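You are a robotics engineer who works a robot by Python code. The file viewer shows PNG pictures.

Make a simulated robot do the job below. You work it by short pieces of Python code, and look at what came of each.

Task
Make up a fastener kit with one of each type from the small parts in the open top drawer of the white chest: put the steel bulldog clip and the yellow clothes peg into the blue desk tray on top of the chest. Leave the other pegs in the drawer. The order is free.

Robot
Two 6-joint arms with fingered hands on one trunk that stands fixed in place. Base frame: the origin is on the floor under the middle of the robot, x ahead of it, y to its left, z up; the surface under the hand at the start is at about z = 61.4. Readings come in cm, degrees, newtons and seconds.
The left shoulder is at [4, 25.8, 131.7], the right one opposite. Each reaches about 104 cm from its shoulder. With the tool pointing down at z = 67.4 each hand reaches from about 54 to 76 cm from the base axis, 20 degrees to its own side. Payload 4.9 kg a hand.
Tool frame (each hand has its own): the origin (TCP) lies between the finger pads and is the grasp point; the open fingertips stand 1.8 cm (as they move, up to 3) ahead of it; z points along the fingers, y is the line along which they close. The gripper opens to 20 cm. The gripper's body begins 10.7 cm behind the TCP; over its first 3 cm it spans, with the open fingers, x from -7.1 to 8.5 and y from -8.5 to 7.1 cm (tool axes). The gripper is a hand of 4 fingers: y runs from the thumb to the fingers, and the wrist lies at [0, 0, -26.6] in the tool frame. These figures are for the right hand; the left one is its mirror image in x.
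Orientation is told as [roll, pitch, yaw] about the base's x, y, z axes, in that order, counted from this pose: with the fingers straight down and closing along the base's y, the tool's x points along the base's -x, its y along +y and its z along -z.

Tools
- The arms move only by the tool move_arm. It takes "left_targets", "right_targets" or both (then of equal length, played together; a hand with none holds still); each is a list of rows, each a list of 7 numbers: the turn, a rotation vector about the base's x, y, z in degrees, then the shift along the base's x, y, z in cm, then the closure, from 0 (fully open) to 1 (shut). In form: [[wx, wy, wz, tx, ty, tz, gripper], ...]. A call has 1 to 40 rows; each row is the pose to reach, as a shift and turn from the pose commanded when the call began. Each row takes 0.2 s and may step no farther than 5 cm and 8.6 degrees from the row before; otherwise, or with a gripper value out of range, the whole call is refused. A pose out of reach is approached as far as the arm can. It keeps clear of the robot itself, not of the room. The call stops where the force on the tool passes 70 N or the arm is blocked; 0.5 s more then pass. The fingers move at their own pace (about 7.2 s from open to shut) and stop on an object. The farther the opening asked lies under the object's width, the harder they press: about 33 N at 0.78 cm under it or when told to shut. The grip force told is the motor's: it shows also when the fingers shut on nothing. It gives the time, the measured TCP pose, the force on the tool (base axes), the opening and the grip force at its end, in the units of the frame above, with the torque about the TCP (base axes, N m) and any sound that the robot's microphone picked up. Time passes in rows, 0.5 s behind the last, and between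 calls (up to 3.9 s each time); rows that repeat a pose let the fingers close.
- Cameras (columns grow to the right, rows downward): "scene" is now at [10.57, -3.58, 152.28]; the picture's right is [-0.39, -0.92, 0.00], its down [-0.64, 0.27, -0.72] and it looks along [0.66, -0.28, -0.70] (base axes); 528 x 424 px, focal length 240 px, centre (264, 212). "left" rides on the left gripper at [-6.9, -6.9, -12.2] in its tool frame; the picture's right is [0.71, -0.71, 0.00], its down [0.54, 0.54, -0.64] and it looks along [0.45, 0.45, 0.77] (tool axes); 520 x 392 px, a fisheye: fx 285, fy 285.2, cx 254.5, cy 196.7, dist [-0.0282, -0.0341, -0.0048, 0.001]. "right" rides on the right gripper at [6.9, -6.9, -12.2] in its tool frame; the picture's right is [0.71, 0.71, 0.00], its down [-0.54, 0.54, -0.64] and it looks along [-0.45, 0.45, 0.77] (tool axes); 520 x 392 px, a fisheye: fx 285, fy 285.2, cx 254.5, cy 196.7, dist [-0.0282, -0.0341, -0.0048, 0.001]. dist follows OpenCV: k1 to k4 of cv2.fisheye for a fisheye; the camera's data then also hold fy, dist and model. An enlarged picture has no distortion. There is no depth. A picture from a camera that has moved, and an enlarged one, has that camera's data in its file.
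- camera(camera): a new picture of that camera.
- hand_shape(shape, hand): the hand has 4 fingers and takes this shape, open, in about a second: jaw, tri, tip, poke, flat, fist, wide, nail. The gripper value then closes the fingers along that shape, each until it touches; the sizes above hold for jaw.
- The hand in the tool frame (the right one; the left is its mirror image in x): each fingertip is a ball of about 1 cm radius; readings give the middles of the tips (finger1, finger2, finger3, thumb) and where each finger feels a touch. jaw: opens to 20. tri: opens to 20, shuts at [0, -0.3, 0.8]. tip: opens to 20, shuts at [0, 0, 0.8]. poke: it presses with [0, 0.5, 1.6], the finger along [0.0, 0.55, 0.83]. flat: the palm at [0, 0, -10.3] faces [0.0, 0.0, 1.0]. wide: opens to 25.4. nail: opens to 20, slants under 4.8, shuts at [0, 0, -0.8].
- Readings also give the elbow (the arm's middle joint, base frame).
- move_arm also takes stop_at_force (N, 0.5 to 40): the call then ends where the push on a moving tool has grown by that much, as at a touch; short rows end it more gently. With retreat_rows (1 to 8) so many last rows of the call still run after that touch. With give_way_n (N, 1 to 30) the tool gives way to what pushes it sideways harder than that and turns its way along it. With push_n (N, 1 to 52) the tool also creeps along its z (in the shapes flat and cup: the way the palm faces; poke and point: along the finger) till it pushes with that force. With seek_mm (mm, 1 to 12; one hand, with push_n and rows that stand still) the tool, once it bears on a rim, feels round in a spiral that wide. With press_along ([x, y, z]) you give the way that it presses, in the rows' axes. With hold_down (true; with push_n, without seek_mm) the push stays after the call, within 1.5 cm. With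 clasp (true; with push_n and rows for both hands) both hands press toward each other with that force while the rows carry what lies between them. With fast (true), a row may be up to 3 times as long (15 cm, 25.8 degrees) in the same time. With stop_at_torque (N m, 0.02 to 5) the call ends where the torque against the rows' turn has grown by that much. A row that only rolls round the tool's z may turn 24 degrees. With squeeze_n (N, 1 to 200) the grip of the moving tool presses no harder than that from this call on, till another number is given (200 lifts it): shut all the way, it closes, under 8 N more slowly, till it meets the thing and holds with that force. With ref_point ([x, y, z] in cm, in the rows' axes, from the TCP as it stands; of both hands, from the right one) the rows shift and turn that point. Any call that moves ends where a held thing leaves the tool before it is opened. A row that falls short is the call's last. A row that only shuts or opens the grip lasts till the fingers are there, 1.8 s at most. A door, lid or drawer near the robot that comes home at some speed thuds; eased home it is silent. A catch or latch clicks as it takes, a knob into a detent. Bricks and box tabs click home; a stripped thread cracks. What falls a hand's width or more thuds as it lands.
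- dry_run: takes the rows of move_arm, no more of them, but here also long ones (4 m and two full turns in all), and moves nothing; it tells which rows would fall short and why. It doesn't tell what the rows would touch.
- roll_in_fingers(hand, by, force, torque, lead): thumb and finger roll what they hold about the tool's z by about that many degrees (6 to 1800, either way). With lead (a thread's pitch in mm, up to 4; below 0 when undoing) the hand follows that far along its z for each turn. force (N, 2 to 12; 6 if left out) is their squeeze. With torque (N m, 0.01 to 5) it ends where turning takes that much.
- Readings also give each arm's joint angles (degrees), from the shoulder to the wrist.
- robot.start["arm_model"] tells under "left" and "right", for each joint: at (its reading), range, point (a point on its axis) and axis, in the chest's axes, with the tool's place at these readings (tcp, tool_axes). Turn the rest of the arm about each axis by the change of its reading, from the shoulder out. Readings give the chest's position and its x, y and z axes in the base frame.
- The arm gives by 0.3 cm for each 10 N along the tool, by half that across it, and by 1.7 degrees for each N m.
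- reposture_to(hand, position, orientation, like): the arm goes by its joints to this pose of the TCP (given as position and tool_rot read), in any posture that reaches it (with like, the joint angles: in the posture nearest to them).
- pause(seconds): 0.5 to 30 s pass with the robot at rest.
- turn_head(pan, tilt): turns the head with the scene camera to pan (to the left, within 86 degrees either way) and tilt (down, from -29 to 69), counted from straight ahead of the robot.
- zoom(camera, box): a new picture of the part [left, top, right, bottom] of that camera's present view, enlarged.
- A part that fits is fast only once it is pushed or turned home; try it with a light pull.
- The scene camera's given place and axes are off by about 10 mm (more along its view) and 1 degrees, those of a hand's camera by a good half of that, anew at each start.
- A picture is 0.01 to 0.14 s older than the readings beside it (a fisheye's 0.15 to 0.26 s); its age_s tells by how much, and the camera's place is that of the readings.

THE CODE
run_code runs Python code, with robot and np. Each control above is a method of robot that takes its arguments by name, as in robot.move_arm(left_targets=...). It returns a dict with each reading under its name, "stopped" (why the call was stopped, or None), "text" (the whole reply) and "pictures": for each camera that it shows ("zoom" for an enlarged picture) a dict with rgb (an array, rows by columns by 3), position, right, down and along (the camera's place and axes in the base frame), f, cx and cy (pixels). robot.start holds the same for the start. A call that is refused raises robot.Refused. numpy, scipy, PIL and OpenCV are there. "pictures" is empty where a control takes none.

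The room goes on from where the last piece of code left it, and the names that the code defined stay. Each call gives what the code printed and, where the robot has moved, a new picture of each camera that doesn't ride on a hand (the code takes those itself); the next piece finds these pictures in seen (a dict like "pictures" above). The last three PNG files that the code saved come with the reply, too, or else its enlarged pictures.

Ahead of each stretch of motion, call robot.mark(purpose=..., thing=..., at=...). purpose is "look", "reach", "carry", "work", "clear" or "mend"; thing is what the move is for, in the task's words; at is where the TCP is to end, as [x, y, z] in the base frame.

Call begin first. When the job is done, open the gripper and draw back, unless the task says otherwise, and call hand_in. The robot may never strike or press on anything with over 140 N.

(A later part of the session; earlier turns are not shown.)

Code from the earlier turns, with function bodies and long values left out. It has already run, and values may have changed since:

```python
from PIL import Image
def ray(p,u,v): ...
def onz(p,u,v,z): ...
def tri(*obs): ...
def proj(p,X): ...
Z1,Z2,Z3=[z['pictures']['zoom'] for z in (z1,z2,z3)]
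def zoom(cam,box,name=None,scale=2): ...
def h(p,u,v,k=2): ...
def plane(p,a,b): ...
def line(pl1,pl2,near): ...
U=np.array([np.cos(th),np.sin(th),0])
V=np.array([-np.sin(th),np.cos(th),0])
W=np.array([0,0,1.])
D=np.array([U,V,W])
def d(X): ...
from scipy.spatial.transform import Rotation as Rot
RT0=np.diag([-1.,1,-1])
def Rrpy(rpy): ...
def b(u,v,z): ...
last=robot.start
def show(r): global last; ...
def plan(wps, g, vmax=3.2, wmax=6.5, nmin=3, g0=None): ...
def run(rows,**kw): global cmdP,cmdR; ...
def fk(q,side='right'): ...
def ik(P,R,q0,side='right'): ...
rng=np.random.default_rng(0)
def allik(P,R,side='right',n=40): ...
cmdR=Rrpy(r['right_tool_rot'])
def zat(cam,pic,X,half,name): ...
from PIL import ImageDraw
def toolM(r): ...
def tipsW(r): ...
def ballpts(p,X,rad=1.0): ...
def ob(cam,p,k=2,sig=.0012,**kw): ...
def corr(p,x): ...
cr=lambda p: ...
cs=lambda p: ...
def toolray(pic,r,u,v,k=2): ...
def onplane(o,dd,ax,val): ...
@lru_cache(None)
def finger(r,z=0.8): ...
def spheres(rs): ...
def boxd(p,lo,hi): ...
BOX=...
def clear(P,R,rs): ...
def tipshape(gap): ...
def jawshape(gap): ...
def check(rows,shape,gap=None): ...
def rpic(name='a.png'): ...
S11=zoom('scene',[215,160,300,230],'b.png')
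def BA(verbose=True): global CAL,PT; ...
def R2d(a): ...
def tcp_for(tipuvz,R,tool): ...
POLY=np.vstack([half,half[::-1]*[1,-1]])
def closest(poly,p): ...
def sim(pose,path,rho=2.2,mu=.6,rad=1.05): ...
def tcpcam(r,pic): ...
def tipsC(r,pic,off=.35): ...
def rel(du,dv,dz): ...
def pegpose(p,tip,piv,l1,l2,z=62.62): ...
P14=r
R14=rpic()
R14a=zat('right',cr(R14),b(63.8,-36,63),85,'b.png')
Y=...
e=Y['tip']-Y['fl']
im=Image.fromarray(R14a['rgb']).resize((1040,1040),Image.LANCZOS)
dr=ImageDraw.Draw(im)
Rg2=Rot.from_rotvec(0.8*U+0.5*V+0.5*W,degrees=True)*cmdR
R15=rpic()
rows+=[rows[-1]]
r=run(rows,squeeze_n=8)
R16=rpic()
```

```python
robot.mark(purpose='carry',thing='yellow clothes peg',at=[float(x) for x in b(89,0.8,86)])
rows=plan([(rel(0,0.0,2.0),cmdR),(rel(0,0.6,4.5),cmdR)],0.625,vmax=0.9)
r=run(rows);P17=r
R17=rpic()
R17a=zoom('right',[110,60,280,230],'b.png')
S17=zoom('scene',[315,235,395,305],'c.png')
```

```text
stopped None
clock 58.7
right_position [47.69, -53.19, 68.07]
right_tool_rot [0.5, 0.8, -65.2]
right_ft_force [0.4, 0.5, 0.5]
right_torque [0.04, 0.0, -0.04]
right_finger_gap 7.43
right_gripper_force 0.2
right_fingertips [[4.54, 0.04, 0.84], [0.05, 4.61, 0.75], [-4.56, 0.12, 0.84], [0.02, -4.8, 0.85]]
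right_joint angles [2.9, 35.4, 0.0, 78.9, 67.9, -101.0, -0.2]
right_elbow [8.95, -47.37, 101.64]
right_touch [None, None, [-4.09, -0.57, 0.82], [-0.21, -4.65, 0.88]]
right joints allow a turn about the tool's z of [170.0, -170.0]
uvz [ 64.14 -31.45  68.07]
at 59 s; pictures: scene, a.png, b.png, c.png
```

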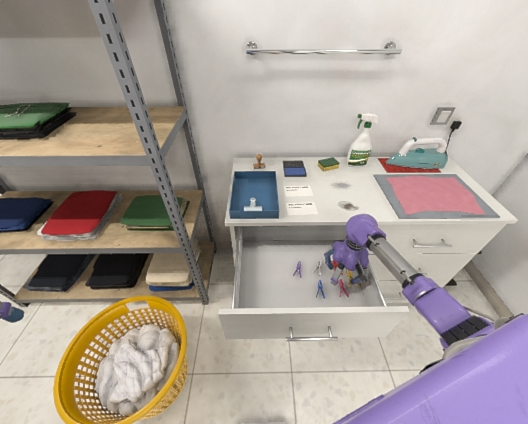

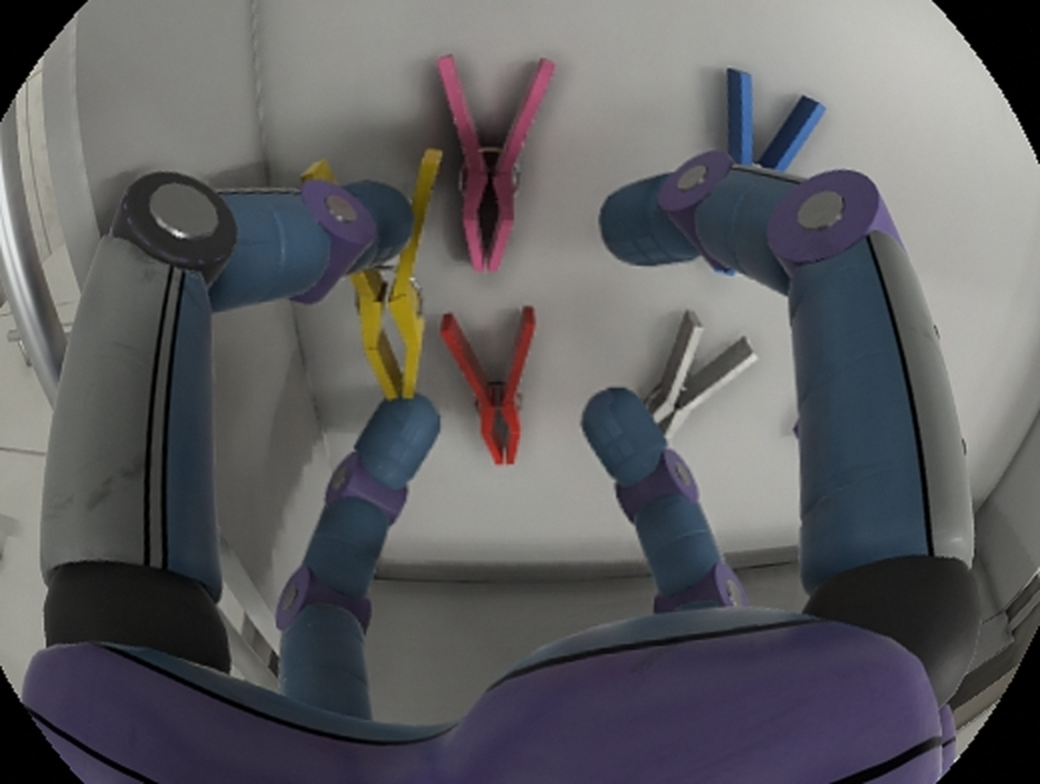

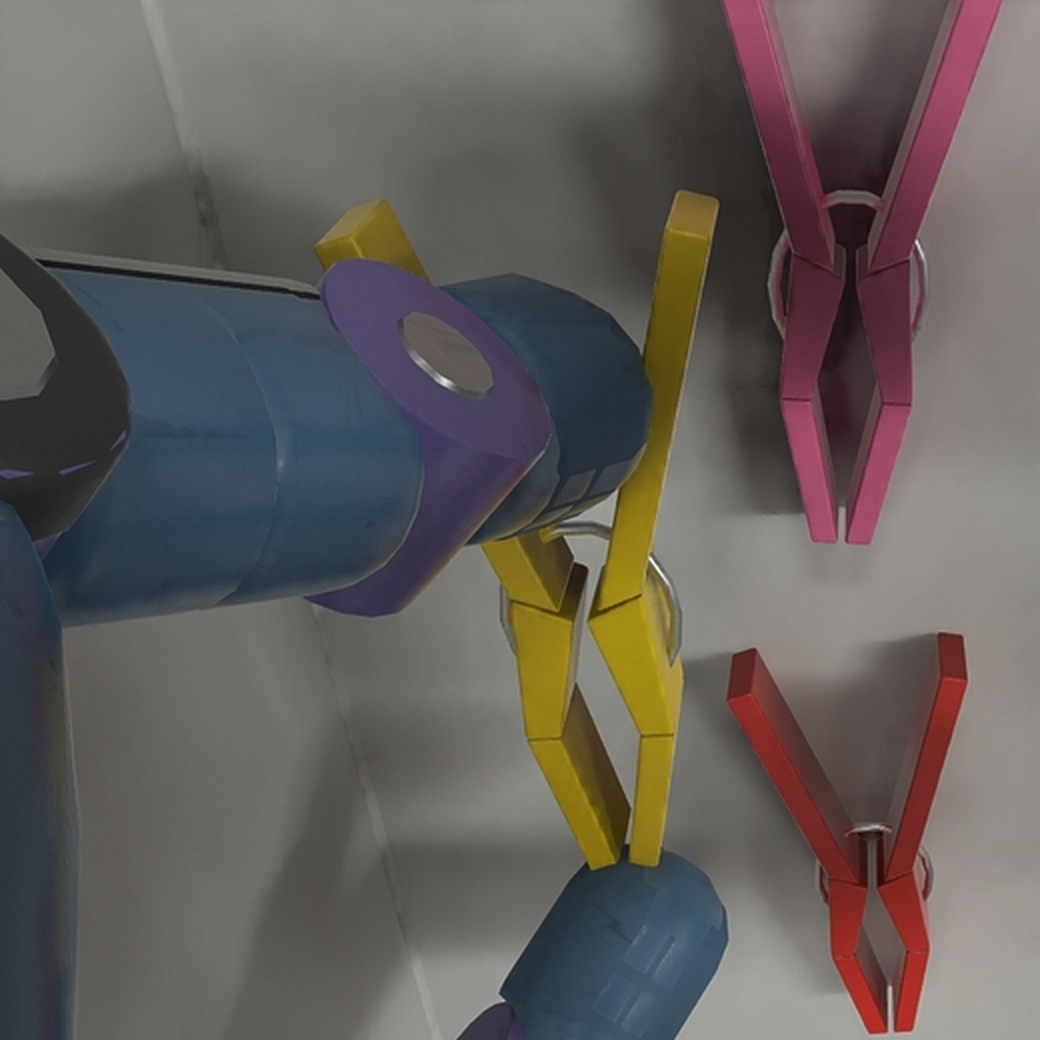

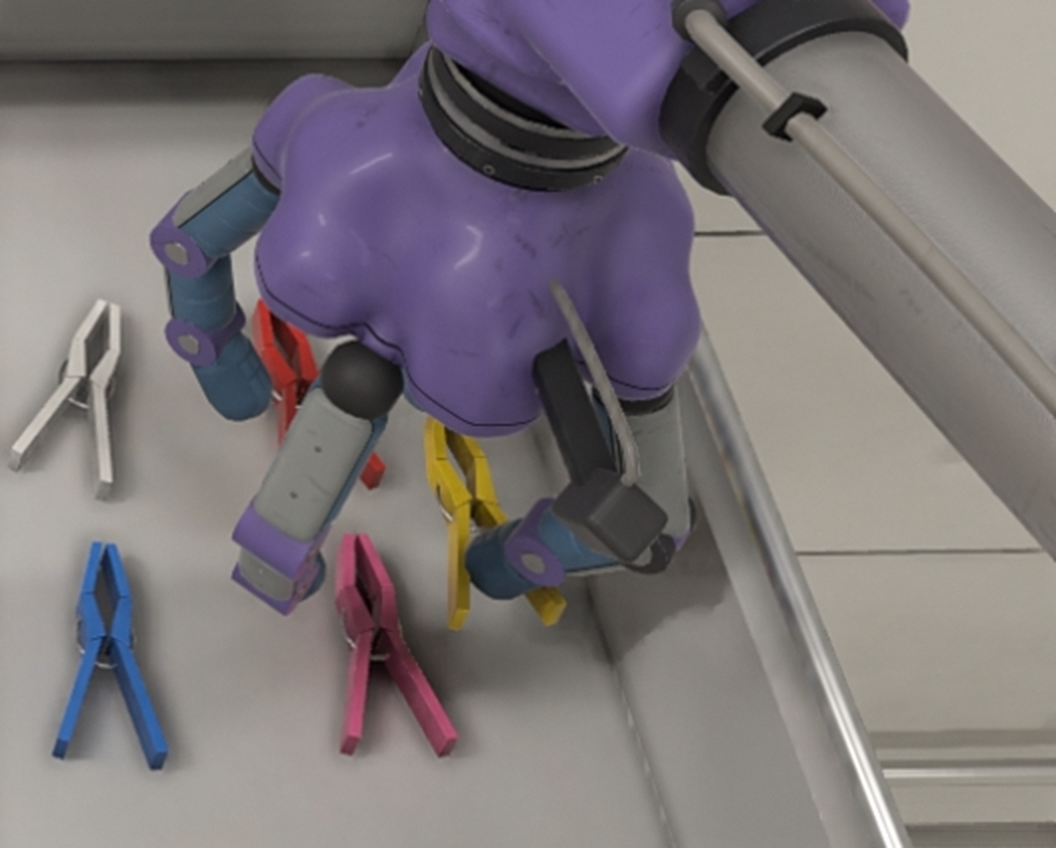

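```python
rows=plan([(rel(0.1,1.2,3.0),cmdR)],0.643,vmax=1.0)
r=run(rows,squeeze_n=3);P18=r
R18a=zoom('right',[110,60,280,230],'b.png')
```

```text
stopped None
clock 60.6
right_position [48.2, -52.27, 70.99]
right_tool_rot [0.5, 0.8, -65.2]
right_ft_force [0.1, -0.2, -0.3]
right_torque [0.0, -0.03, -0.02]
right_finger_gap 7.34
right_gripper_force 2.4
right_fingertips [[4.25, 0.0, 0.74], [0.04, 4.19, 0.72], [-4.48, 0.22, 0.85], [0.02, -4.72, 0.83]]
right_joint angles [2.8, 36.6, 0.0, 83.4, 71.2, -106.0, 4.7]
right_elbow [8.76, -48.21, 102.08]
right_touch [None, None, [-4.07, -0.39, 0.77], [-0.31, -4.58, 0.84]]
right joints allow a turn about the tool's z of [160.0, -170.0]
uvz [ 64.27 -30.41  70.99]
at 61 s; pictures: scene, b.png
```

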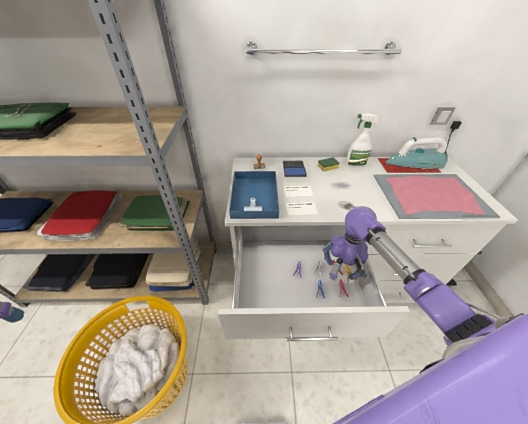

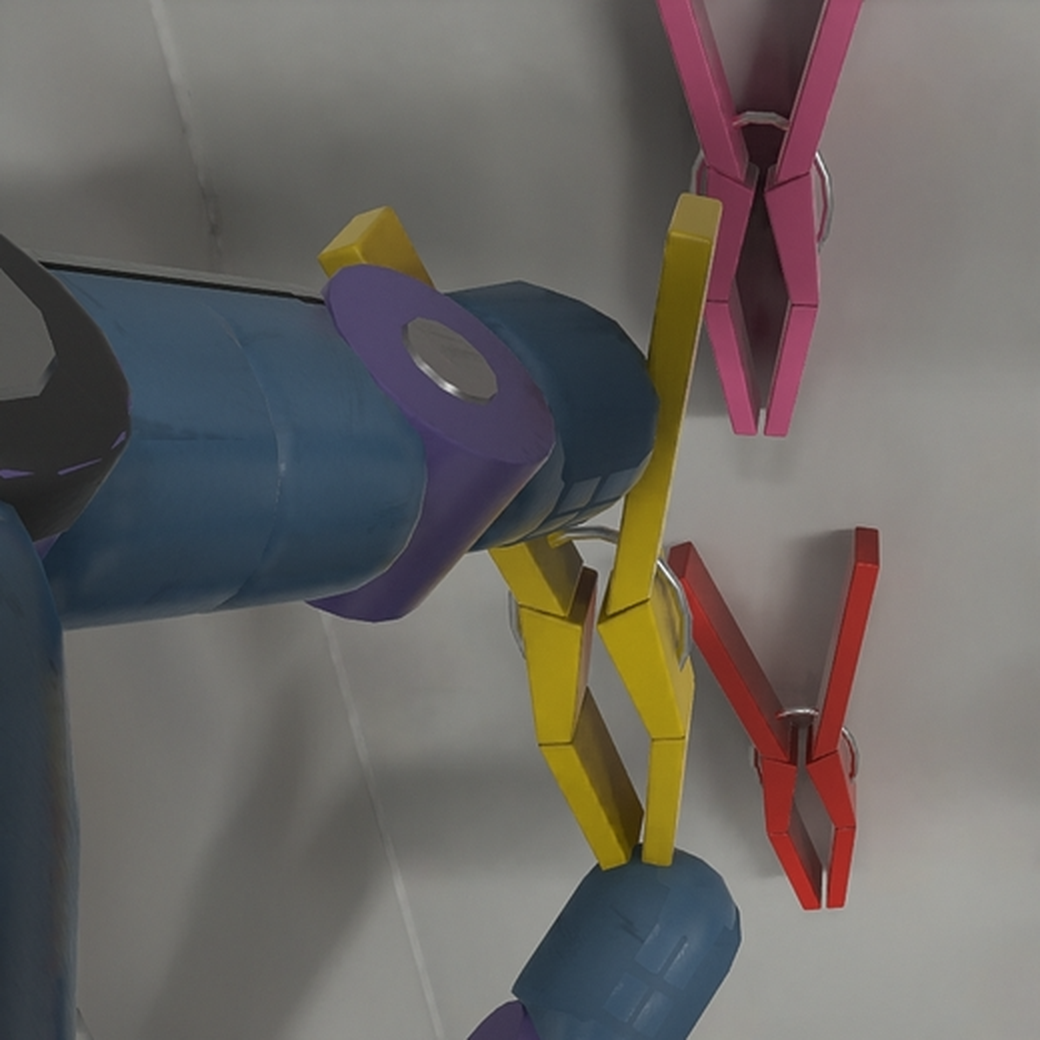

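```python
print([d(onz(*h(cs(S11),*a),z)) for a,z in [((363,572),84.2),((580,572),84.2),((473,481),85.0),((793,613),86.5),((186,618),86.5)]],d(PT['tFR']),d(PT['tFL']))
for k in ('trayF','trayR','trayL','trayB'): BOX[k][1][2]=86.6
BOX['clip']=([83.5,0.3,82],[87.1,8,84.3]);BOX['handle']=([86,2.9,82],[91.4,5.5,85.4])
a_=np.array([0,-5.05,1.25]);n_=np.array([-4.8,0.2,1.25]);e_=(n_-a_)/np.linalg.norm(n_-a_);l_=np.cross([0,0,1],e_);pv=a_+2.6*e_
PEG=np.array([pv+x*e_+y*l_ for x,y in POLY])
def arr(gap):
    S=spheres(jawshape(gap));P=np.array([x[1] for x in S],float);Rr=np.array([x[2] for x in S]);nm=[x[0] for x in S]
    for i,n in enumerate(nm):
        if n.endswith('tip'): P[i,:2]*=1+.35/np.linalg.norm(P[i,:2]);Rr[i]=1.15
    return P,Rr,nm
Pa,Ra,na=arr(7.2);Pb,Rb,nb=arr(9.0)
PP=np.vstack([Pa,Pb,PEG]);RR=np.r_[Ra,Rb,np.full(len(PEG),.6)];NM=na+nb+['peg']*len(PEG)
keys=['trayF','trayR','trayL','clip','handle']
LO=np.array([BOX[k][0] for k in keys]);HI=np.array([BOX[k][1] for k in keys])
SH=np.array([4,-25.9,131.76])
def ev(x):
    u,v,yaw,tu,tv=x;R=Rot.from_rotvec(tu*U+tv*V,degrees=True)*Rrpy([0,0,yaw]);M=D@R.as_matrix()@RT0
    Wp=PP@M.T;z=82.35-(Wp[:,2]-RR).min();Wp=Wp+[u,v,z]
    q=np.maximum(LO[None]-Wp[:,None],Wp[:,None]-HI[None]);dist=np.linalg.norm(np.maximum(q,0),axis=2)+np.minimum(q.max(2),0)-RR[:,None]
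    i,j=np.unravel_index(dist.argmin(),dist.shape)
    hh=Wp[-len(PEG):,2]-.6-82.35
    reach=np.linalg.norm(D.T@(np.array([u,v,z])+M@[0,0,-26.6])-SH)
    return dist.min(),hh.mean(),hh.max(),reach,z,R,(NM[i],keys[j]),Wp[-len(PEG):].mean(0)
from scipy.optimize import minimize
sol={}
for yaw in (-65,-80,-95,-110,-130,-157):
    best=None
    for k in range(8):
        def cost(y):
            c,hm,hx,re,*_=ev([y[0],y[1],yaw,y[2],y[3]]);return hm+.3*hx+10*max(0,.6-c)+3*max(0,re-76.3)+.002*np.hypot(y[2],y[3])
        o=minimize(cost,[rng.uniform(88,95),rng.uniform(-1,3),rng.uniform(0,15),rng.uniform(-35,-10)],method='Nelder-Mead',options=dict(maxfev=500))
        if best is None or o.fun<best.fun: best=o
    y=best.x;sol[yaw]=[y[0],y[1],yaw,y[2],y[3]];E=ev(sol[yaw]);print(np.round(sol[yaw],1),np.round(E[:5],2),E[6],E[7])
```

```text
[array([85.46,  8.29, 84.2 ]), array([85.49,  0.76, 84.2 ]), array([89.37,  4.57, 85.  ]), array([81.01, -6.28, 86.5 ]), array([80.69, 13.73, 86.5 ])] [81.14 -6.27 86.37] [80.9  13.74 86.25]
[ 45.2   0.9 -65.    0.   -0. ] [28.49  0.1   0.1  44.66 84.3 ] ('f31', 'trayF') [43.92 -2.66 83.05]
[  2.6   3.3 -80.    0.   -0. ] [70.07  0.1   0.1  34.94 84.3 ] ('f21', 'trayF') [ 0.43  0.29 83.05]
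[ 71.5   3.4 -95.    0.   -0. ] [ 1.32  0.1   0.1  66.97 84.3 ] ('f22', 'trayF') [68.61  1.03 83.05]
[  71.9    2.5 -110.     0.    -0. ] [ 0.64  0.1   0.1  66.93 84.3 ] ('f22', 'trayF') [68.46  0.95 83.05]
[  -8.1    0.9 -130.     0.    -0. ] [79.91  0.1   0.1  38.   84.3 ] ('f21', 'trayF') [-11.82   0.6   83.05]
[  74.     1.7 -157.     1.3    0. ] [ 0.6   0.23  0.3  68.24 84.39] ('f12', 'trayF') [70.51  3.14 83.18]
at 61 s; pictures: none, as the robot has not moved
```

```python
for yaw in (-65,-80,-95,-110,-130,-157):
    best=None
    for k in range(10):
        def cost(y):
            c,hm,hx,re,z,R,_,pc=ev([y[0],y[1],yaw,y[2],y[3]]);return hm+.3*hx+10*max(0,.6-c)+3*max(0,re-76.3)+.002*np.hypot(y[2],y[3])+20*(max(0,85-pc[0])+max(0,-4.5-pc[1])+max(0,pc[1]-11))
        o=minimize(cost,[rng.uniform(87,94),rng.uniform(-1,3),rng.uniform(0,15),rng.uniform(-35,-10)],method='Nelder-Mead',options=dict(maxfev=500))
        if best is None or o.fun<best.fun: best=o
    y=best.x;sol[yaw]=[y[0],y[1],yaw,y[2],y[3]];E=ev(sol[yaw]);print(np.round(sol[yaw],1),np.round(E[:5],2),E[6],E[7])
```

```text
[ 95.1   3.7 -65.    0.1 -31.1] [ 0.6   1.83  3.96 76.18 86.54] ('f12', 'handle') [94.61  0.16 84.78]
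[ 94.1   1.7 -80.   18.4 -20.2] [ 0.6   1.59  2.87 76.28 87.34] ('f1tip', 'handle') [92.6  -0.72 84.54]
[ 95.7   1.1 -95.    0.4 -28.8] [ 0.6   1.84  3.69 76.3  87.3 ] ('peg', 'handle') [93.75 -1.32 84.79]
[  96.1    1.  -110.    -6.   -32.9] [ 0.6   2.1   4.17 76.3  87.8 ] ('peg', 'handle') [93.87 -0.73 85.05]
[ 100.6    1.  -130.     0.3  -44.6] [ 0.23  2.25  3.89 76.3  88.73] ('f32', 'trayR') [98.81  0.7  85.2 ]
[  95.6    3.2 -157.     3.3  -30.4] [ 0.6   0.8   1.81 76.26 86.5 ] ('th2', 'handle') [93.2   4.8  83.75]
at 61 s; pictures: none, as the robot has not moved
```

```python
BOX['clip']=([83.2,0.6,82],[86.8,8.4,84.3]);BOX['handle']=([86,3.3,82],[90.9,5.8,85.4])
LO=np.array([BOX[k][0] for k in keys]);HI=np.array([BOX[k][1] for k in keys])
for x in [(95.3,4.2,-157,0,-30),(95.6,4.2,-157,0,-31),(96,4.2,-157,0,-32),(96,4.0,-150,0,-32),(96,4,-150,-3,-32)]:
    E=ev(x);print(x,np.round(E[:5],2),E[6],E[7])
x=(95.8,4.2,-157,0,-32);E=ev(x);Rf=E[5];zf=E[4];print(np.round(E[:5],2))
def Rt(yaw,tv,tu=0): return Rot.from_rotvec(tu*U+tv*V,degrees=True)*Rrpy([0,0,yaw])
wps=[(b(66,-25,83),Rt(-80,-5)),(b(74,-13,92),Rt(-110,-16)),(b(89,1.5,93),Rt(-148,-28)),(b(95.3,4.2,90),Rf)]
rows=plan(wps,0.643,vmax=2.0,wmax=5)
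ok=check(rows,jawshape)
q=np.array(last['right_joint angles'])
for P,R in wps+[(b(x[0],x[1],zf),Rf)]:
    q,e=ik(P,R,q);print(q.round(0),round(e,2))
```

```text
(95.3, 4.2, -157, 0, -30) [ 0.79  0.97  1.79 76.82 86.74] ('peg', 'handle') [92.91  5.65 83.92]
(95.6, 4.2, -157, 0, -31) [ 1.14  1.    1.84 76.78 86.81] ('peg', 'handle') [93.26  5.65 83.95]
(96, 4.2, -157, 0, -32) [ 1.47  1.03  1.9  76.83 86.88] ('th2', 'handle') [93.71  5.65 83.98]
(96, 4.0, -150, 0, -32) [ 0.65  1.23  1.87 76.68 87.16] ('th2', 'handle') [93.59  5.01 84.18]
(96, 4, -150, -3, -32) [ 0.65  1.38  2.14 77.11 87.36] ('th2', 'handle') [93.6   4.9  84.33]
[ 1.4   1.03  1.9  76.65 86.88]
[ 64.2 -30.1  71.6] [(4.2, 'th1', 'rrail'), (4.5, 'th2', 'rwall'), (7.7, 'palm', 'top')]
[ 64.2 -29.8  72.8] [(5.0, 'th2', 'rrail'), (5.2, 'th2', 'rwall'), (7.9, 'f21', 'top')]
[ 64.3 -29.3  74.5] [(5.7, 'f32', 'rrail'), (6.4, 'f32', 'rwall'), (7.5, 'f21', 'top')]
[ 64.5 -28.6  76.4] [(7.0, 'f32', 'rrail'), (7.2, 'f21', 'top'), (8.0, 'f32', 'rwall')]
[ 64.8 -27.8  78.2] [(6.9, 'f21', 'top'), (8.5, 'f32', 'rrail'), (9.7, 'f32', 'rwall')]
[ 65.2 -27.   79.9] [(7.0, 'f21', 'top'), (10.1, 'f32', 'rrail'), (11.3, 'f32', 'rwall')]
[ 65.5 -26.1  81.4] [(6.8, 'f22', 'top'), (11.7, 'f32', 'rrail'), (13.0, 'f32', 'rwall')]
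[ 65.9 -25.1  82.8] [(6.6, 'f22', 'top'), (13.2, 'f32', 'rrail'), (14.5, 'f32', 'rwall')]
[ 66.4 -24.1  84.1] [(6.7, 'f22', 'top'), (14.8, 'f32', 'rrail'), (15.1, 'f21', 'trayR')]
[ 67.1 -22.9  85.5] [(6.9, 'f22', 'top'), (14.4, 'f21', 'trayR'), (14.5, 'f21', 'trayF')]
[ 67.8 -21.6  86.8] [(7.0, 'f22', 'top'), (13.5, 'f22', 'trayR'), (13.6, 'f22', 'trayF')]
[ 68.7 -20.2  88.1] [(7.2, 'f2tip', 'top'), (12.5, 'f22', 'trayR'), (12.6, 'f22', 'trayF')]
[ 69.7 -18.7  89.2] [(7.6, 'f2tip', 'top'), (11.5, 'f22', 'trayR'), (11.6, 'f22', 'trayF')]
[ 70.7 -17.3  90.3] [(8.1, 'f2tip', 'top'), (10.8, 'f22', 'trayF'), (10.8, 'f22', 'trayR')]
[ 71.8 -15.8  91.1] [(8.6, 'f2tip', 'top'), (9.8, 'f22', 'trayR'), (9.9, 'f22', 'trayF')]
[ 72.9 -14.3  91.7] [(8.8, 'f2tip', 'trayR'), (8.9, 'f1tip', 'trayF'), (9.1, 'f2tip', 'top')]
[ 74. -13.  92.] [(7.5, 'f1tip', 'trayF'), (7.5, 'f1tip', 'trayR'), (9.2, 'f3tip', 'top')]
[ 75.2 -11.6  92.2] [(6.3, 'f1tip', 'trayF'), (6.3, 'f1tip', 'trayR'), (8.9, 'f1tip', 'top')]
[ 76.4 -10.1  92.3] [(5.5, 'f1tip', 'trayF'), (5.5, 'f1tip', 'trayR'), (8.7, 'f1tip', 'top')]
[77.6 -8.6 92.5] [(4.9, 'f1tip', 'trayF'), (5.2, 'f1tip', 'trayR'), (8.5, 'f3tip', 'top')]
[78.9 -7.1 92.6] [(4.6, 'f1tip', 'trayF'), (5.6, 'f1tip', 'trayR'), (8.0, 'f1tip', 'clip')]
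[80.3 -5.5 92.7] [(4.8, 'f1tip', 'trayF'), (5.2, 'thtip', 'trayR'), (7.4, 'f1tip', 'clip')]
[81.7 -4.  92.8] [(3.8, 'thtip', 'trayF'), (4.2, 'f3tip', 'trayR'), (7.3, 'f1tip', 'handle')]
[83.1 -2.6 92.9] [(3.1, 'thtip', 'trayF'), (3.8, 'f3tip', 'trayR'), (6.3, 'thtip', 'clip')]
[84.6 -1.3 92.9] [(2.9, 'thtip', 'trayF'), (3.8, 'f3tip', 'trayR'), (5.5, 'thtip', 'clip')]
[86.1 -0.2 93. ] [(3.2, 'th2', 'trayF'), (4.0, 'f3tip', 'trayR'), (5.1, 'thtip', 'handle')]
[87.7  0.8 93. ] [(3.9, 'th2', 'trayF'), (4.3, 'thtip', 'handle'), (4.5, 'f3tip', 'trayR')]
[89.3  1.6 93. ] [(4.1, 'thtip', 'handle'), (4.5, 'th2', 'trayF'), (4.9, 'f32', 'trayR')]
[90.9  2.3 92.6] [(3.8, 'thtip', 'handle'), (4.9, 'f32', 'trayR'), (5.0, 'thtip', 'clip')]
[92.5  3.  91.8] [(3.0, 'thtip', 'handle'), (4.7, 'f32', 'trayR'), (4.8, 'th2', 'clip')]
[93.9  3.6 90.9] [(2.3, 'thtip', 'handle'), (4.5, 'th2', 'clip'), (4.6, 'f32', 'trayR')]
[94.8  4.  90.3] [(2.3, 'thtip', 'handle'), (4.1, 'th2', 'trayL'), (4.5, 'th2', 'clip')]
[95.3  4.2 90. ] [(2.4, 'th2', 'handle'), (3.8, 'th2', 'trayL'), (4.5, 'f3tip', 'top')]
every row is in reach
right fingertips at the last pose, as now bent (base frame): [[93.8, -30.1, 91.0], [91.5, -35.7, 91.0], [86.7, -34.2, 87.7], [89.0, -27.9, 87.5]]
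[   6.   38.    0.   99.   79. -122.   38.] 0.0
[  23.   18.    0.   97.   62. -133.   69.] 0.0
[ 45.   1.   0.  63.  21. -98.  86.] 0.0
[ 57.   1.   0.  36.   8. -74.  90.] 0.0
[ 60.   1.   0.  25.   5. -65.  89.] 0.0
at 61 s; pictures: scene
```

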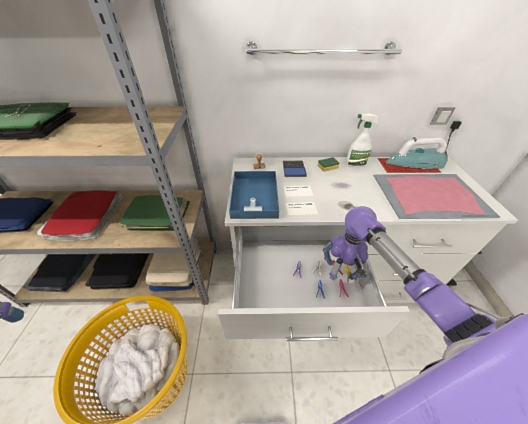

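```python
robot.mark(purpose='carry',thing='yellow clothes peg',at=[float(v) for v in b(95.8,4.2,86.8)])
wps=[(b(66,-25,83),Rt(-80,-5)),(b(74,-13,92.3),Rt(-110,-16)),(b(89,1.5,93.7),Rt(-148,-28)),(b(95.6,4.2,89.6),Rf)]
rows=plan(wps,0.643,vmax=2.0,wmax=5)
t=robot.dry_run(right_targets=rows)['text'];assert 'short' not in t,t
r=run(rows);P19=r
R19=rpic()
S19=zoom('scene',[205,125,305,230],'b.png')
```

```text
stopped None
clock 67.6
right_position [90.3, -32.04, 89.53]
right_tool_rot [24.2, 22.2, -151.8]
right_ft_force [-0.5, 0.3, -1.7]
right_torque [-0.01, -0.01, 0.0]
right_finger_gap 7.33
right_gripper_force 3.0
right_fingertips [[4.25, 0.0, 0.74], [0.04, 4.19, 0.72], [-4.48, 0.22, 0.85], [0.02, -4.72, 0.83]]
right_joint angles [57.1, 0.7, 0.0, 34.3, 7.7, -72.2, 89.3]
right_elbow [36.9, -26.09, 114.14]
right_touch [None, None, [-4.07, -0.38, 0.87], [-0.23, -4.57, 0.87]]
right joints allow a turn about the tool's z of [80.0, -260.0]
uvz [95.73  4.12 89.53]
at 68 s; pictures: scene, a.png, b.png
```

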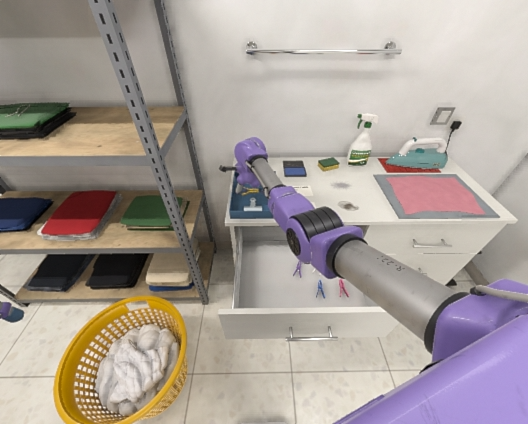

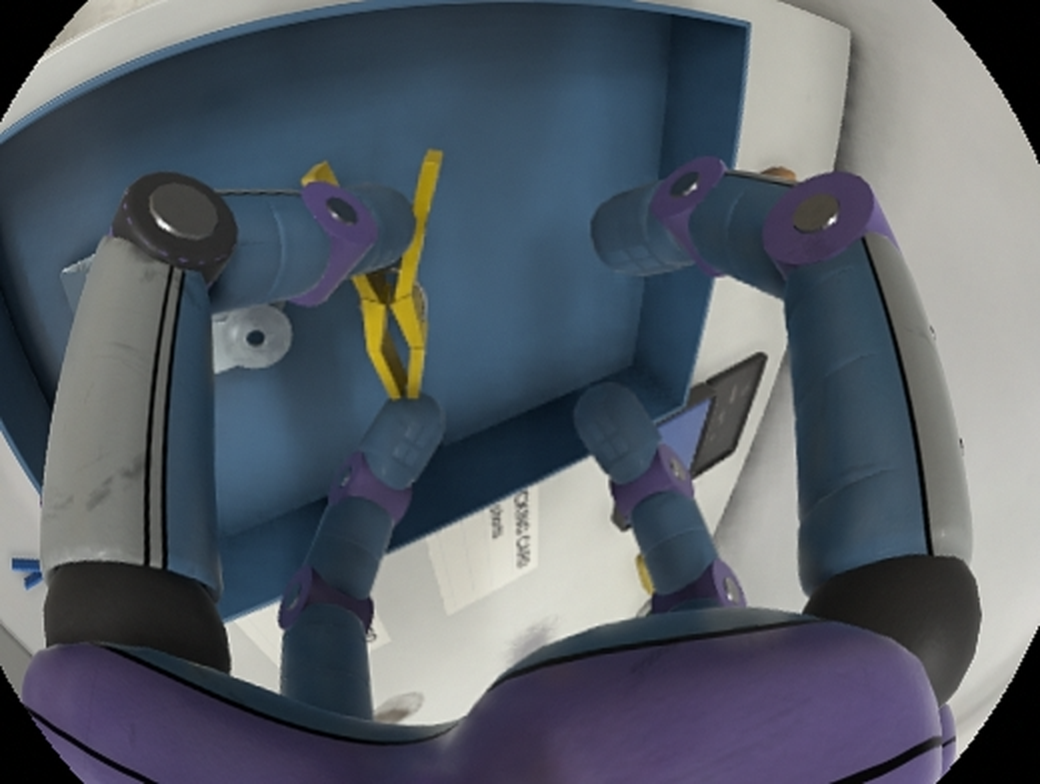

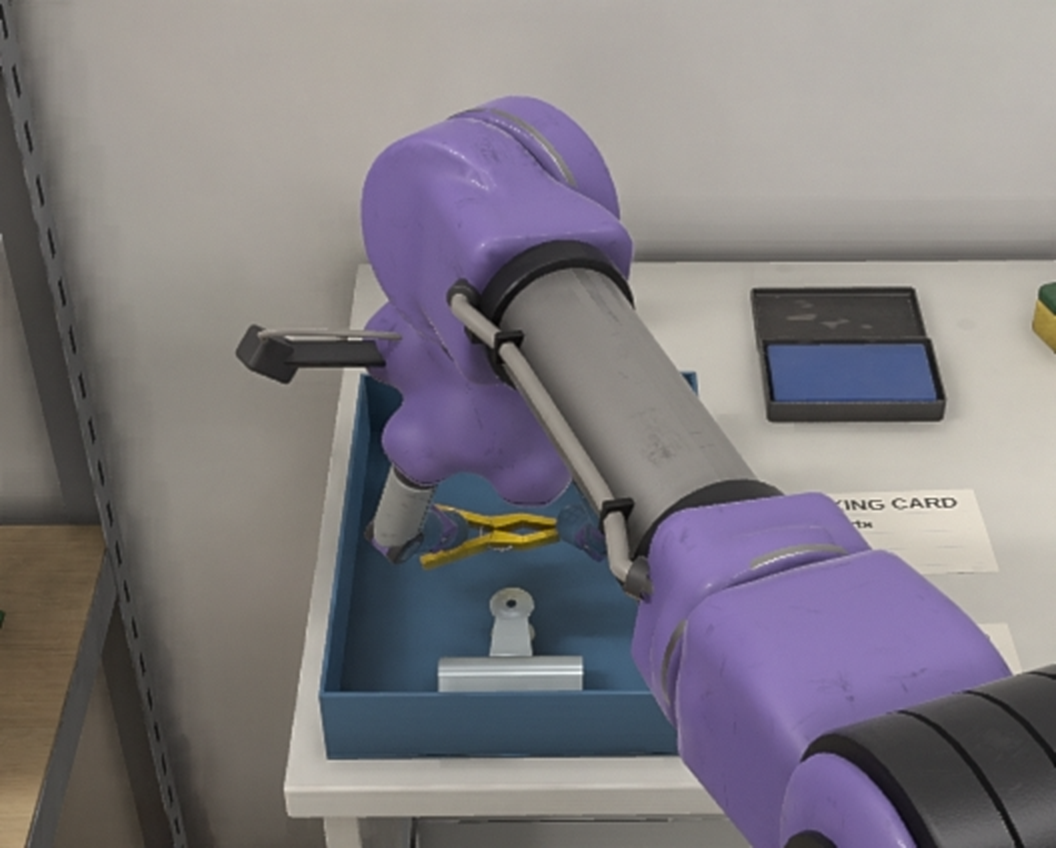

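```python
rows=plan([(b(95.7,4.2,86.85),Rf)],0.643,vmax=0.6)
t=robot.dry_run(right_targets=rows)['text'];assert 'short' not in t,t
r=run(rows,stop_at_force=2);P20=r
R20=rpic()
S20=zoom('scene',[215,160,300,230],'b.png')
print([d(x) for x in tipsC(r,R20)])
```

```text
stopped None
clock 69.7
right_position [90.28, -31.94, 86.92]
right_tool_rot [24.2, 22.1, -151.7]
right_ft_force [-1.0, -0.1, 1.8]
right_torque [0.08, 0.04, 0.0]
right_finger_gap 7.36
right_gripper_force 2.7
right_fingertips [[4.25, 0.0, 0.74], [0.04, 4.19, 0.72], [-4.48, 0.22, 0.85], [0.02, -4.72, 0.83]]
right_joint angles [59.0, 0.7, 0.0, 27.2, 5.1, -66.0, 88.3]
right_elbow [37.95, -26.48, 115.28]
right_touch [None, None, [-3.94, -0.35, 0.82], [-0.27, -4.68, 1.0]]
right joints allow a turn about the tool's z of [80.0, -260.0]
uvz [95.67  4.21 86.92]
[array([98.81,  7.47, 87.97]), array([98.84,  1.03, 88.  ]), array([93.43,  0.58, 84.42]), array([93.09,  7.76, 84.25])]
at 70 s; pictures: scene, a.png, b.png
```

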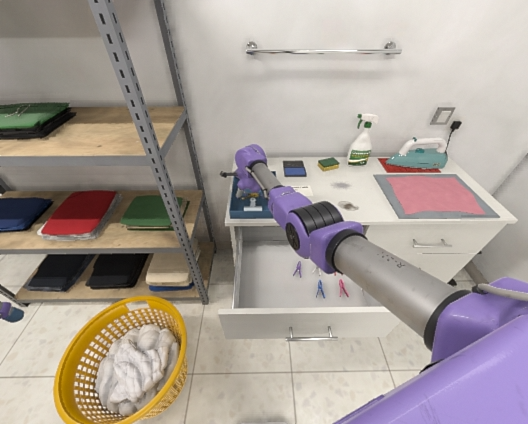

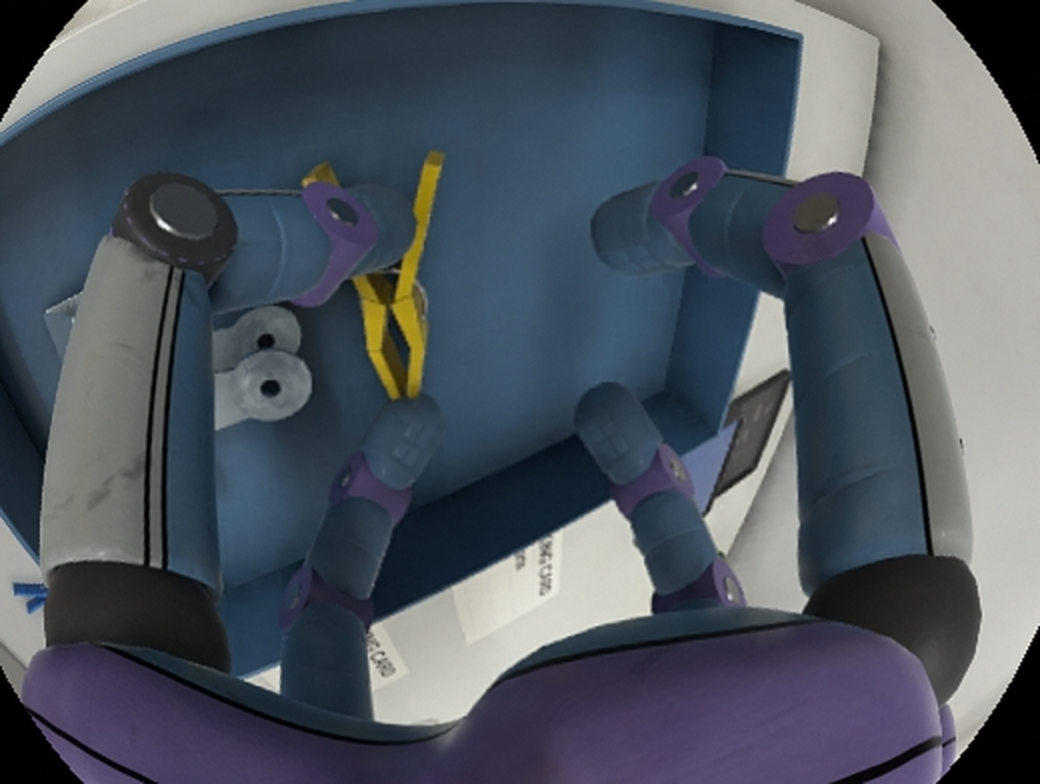

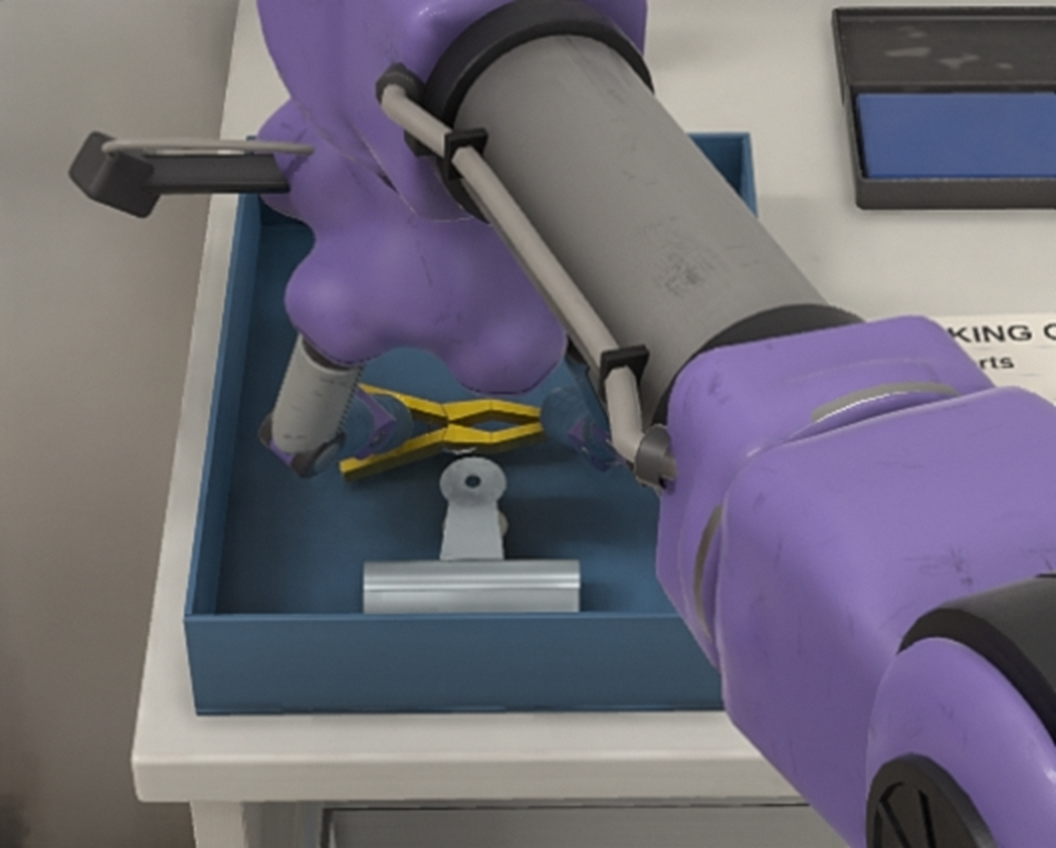

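```python
robot.mark(purpose='clear',thing='yellow clothes peg',at=[float(v) for v in b(76,-16,101)])
rows=[[0,0,0,*map(float,b(.35,0,.5)*i/4),0.643-0.128*i/4] for i in range(1,5)]
rows+=[rows[-1]]
rows+=[[0,0,0,*map(float,b(du,0,dz)),0.515] for du,dz in [(.2,1.2),(-.3,2.5),(-.9,4),(-1.3,5)]]
t=robot.dry_run(right_targets=rows)['text'];assert 'short' not in t,t
r=run(rows);P21=r
R21=rpic()
S21=zoom('scene',[215,160,300,230],'b.png')
```

```text
stopped None
clock 71.8
right_position [89.05, -31.65, 91.77]
right_tool_rot [24.2, 22.2, -151.6]
right_ft_force [0.5, 0.6, 0.7]
right_torque [-0.02, 0.04, 0.02]
right_finger_gap 9.67
right_gripper_force 0.1
right_fingertips [[5.73, 0.03, 0.77], [-0.05, 5.84, 0.81], [-5.73, -0.02, 0.77], [0.02, -5.81, 0.77]]
right_joint angles [53.7, 0.4, 0.0, 43.9, 10.7, -79.9, 90.6]
right_elbow [36.11, -26.25, 112.21]
right joints allow a turn about the tool's z of [80.0, -260.0]
uvz [94.42  4.01 91.77]
at 72 s; pictures: scene, a.png, b.png
```

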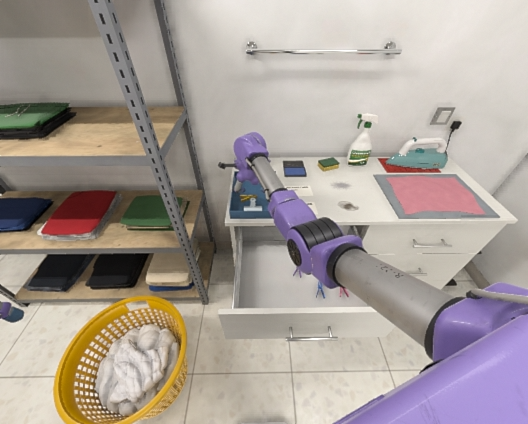

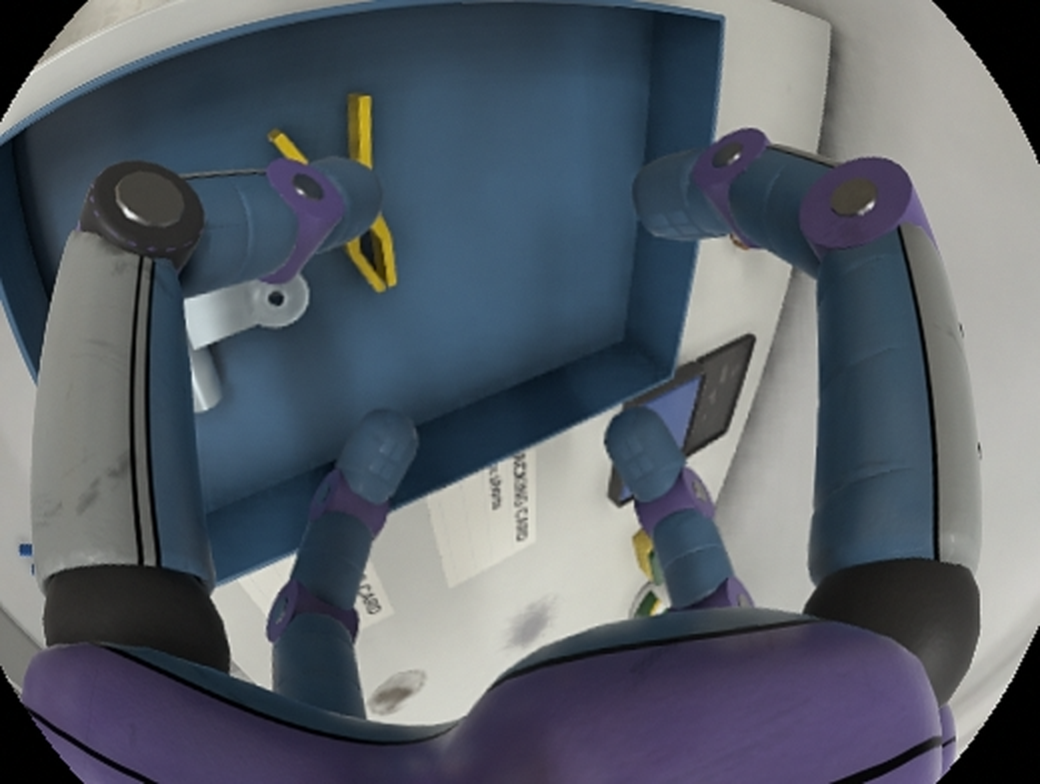

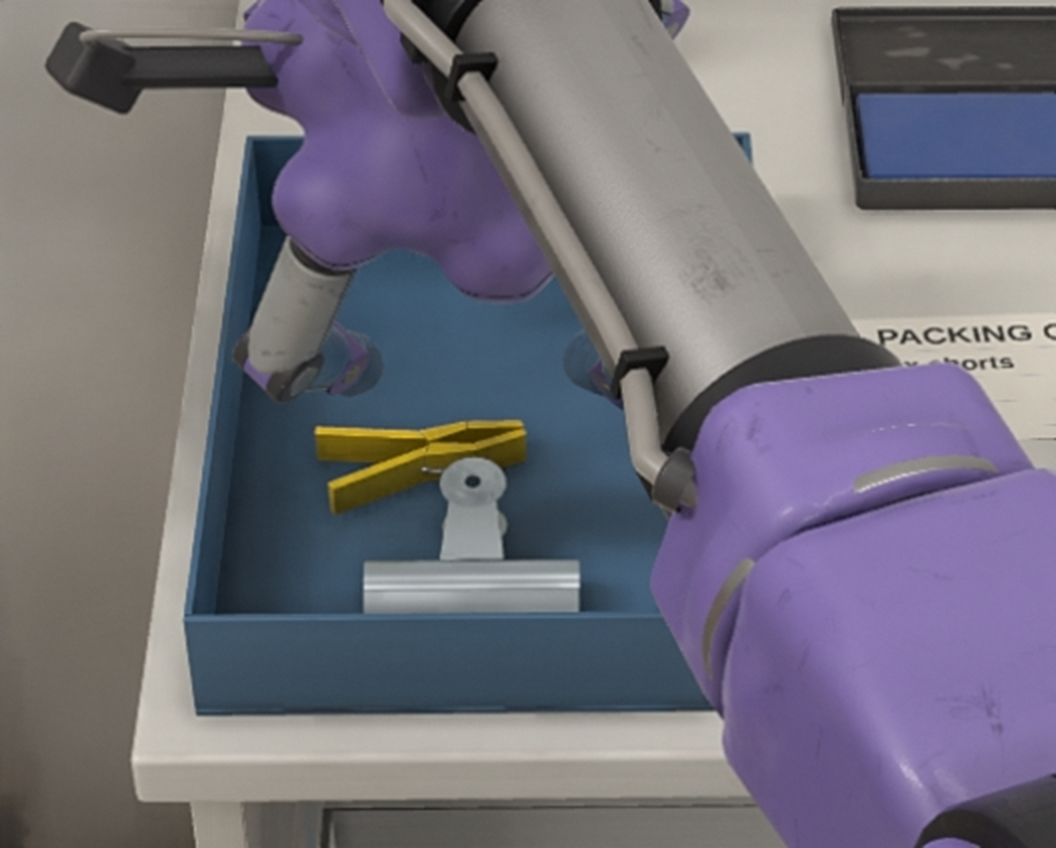

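```python
robot.mark(purpose='clear',thing='blue desk tray',at=[float(v) for v in b(76,-24,103)])
rows=plan([(b(90,-1,97.5),Rf),(b(76,-24,103),Rf)],0.0,vmax=2.4,g0=0.515)
t=robot.dry_run(right_targets=rows)['text'];assert 'short' not in t,t
r=run(rows)
F1=zoom('scene',[215,140,375,240],'a.png')
F2=zoom('scene',[210,205,420,350],'b.png')
Image.fromarray(((F2['rgb'].astype(int)+Z1['rgb'])//2).astype(np.uint8)).resize((1056,848),Image.LANCZOS).save('c.png')
```

```text
stopped None
clock 76.0
right_position [61.56, -50.77, 103.04]
right_tool_rot [24.2, 22.2, -151.6]
right_ft_force [-0.9, -0.6, 0.0]
right_torque [0.01, 0.0, 0.0]
right_finger_gap 19.94
right_gripper_force 0.0
right_fingertips [[10.99, -0.04, 0.82], [-0.08, 10.96, 0.8], [-11.02, -0.02, 0.8], [0.04, -11.05, 0.74]]
right_joint angles [13.8, 49.5, 0.0, 111.6, 71.8, -111.0, 115.8]
right_elbow [12.84, -53.85, 109.27]
right joints allow a turn about the tool's z of [50.0, -280.0]
uvz [ 76.1  -24.01 103.04]
at 76 s; pictures: scene, a.png, b.png, c.png
```

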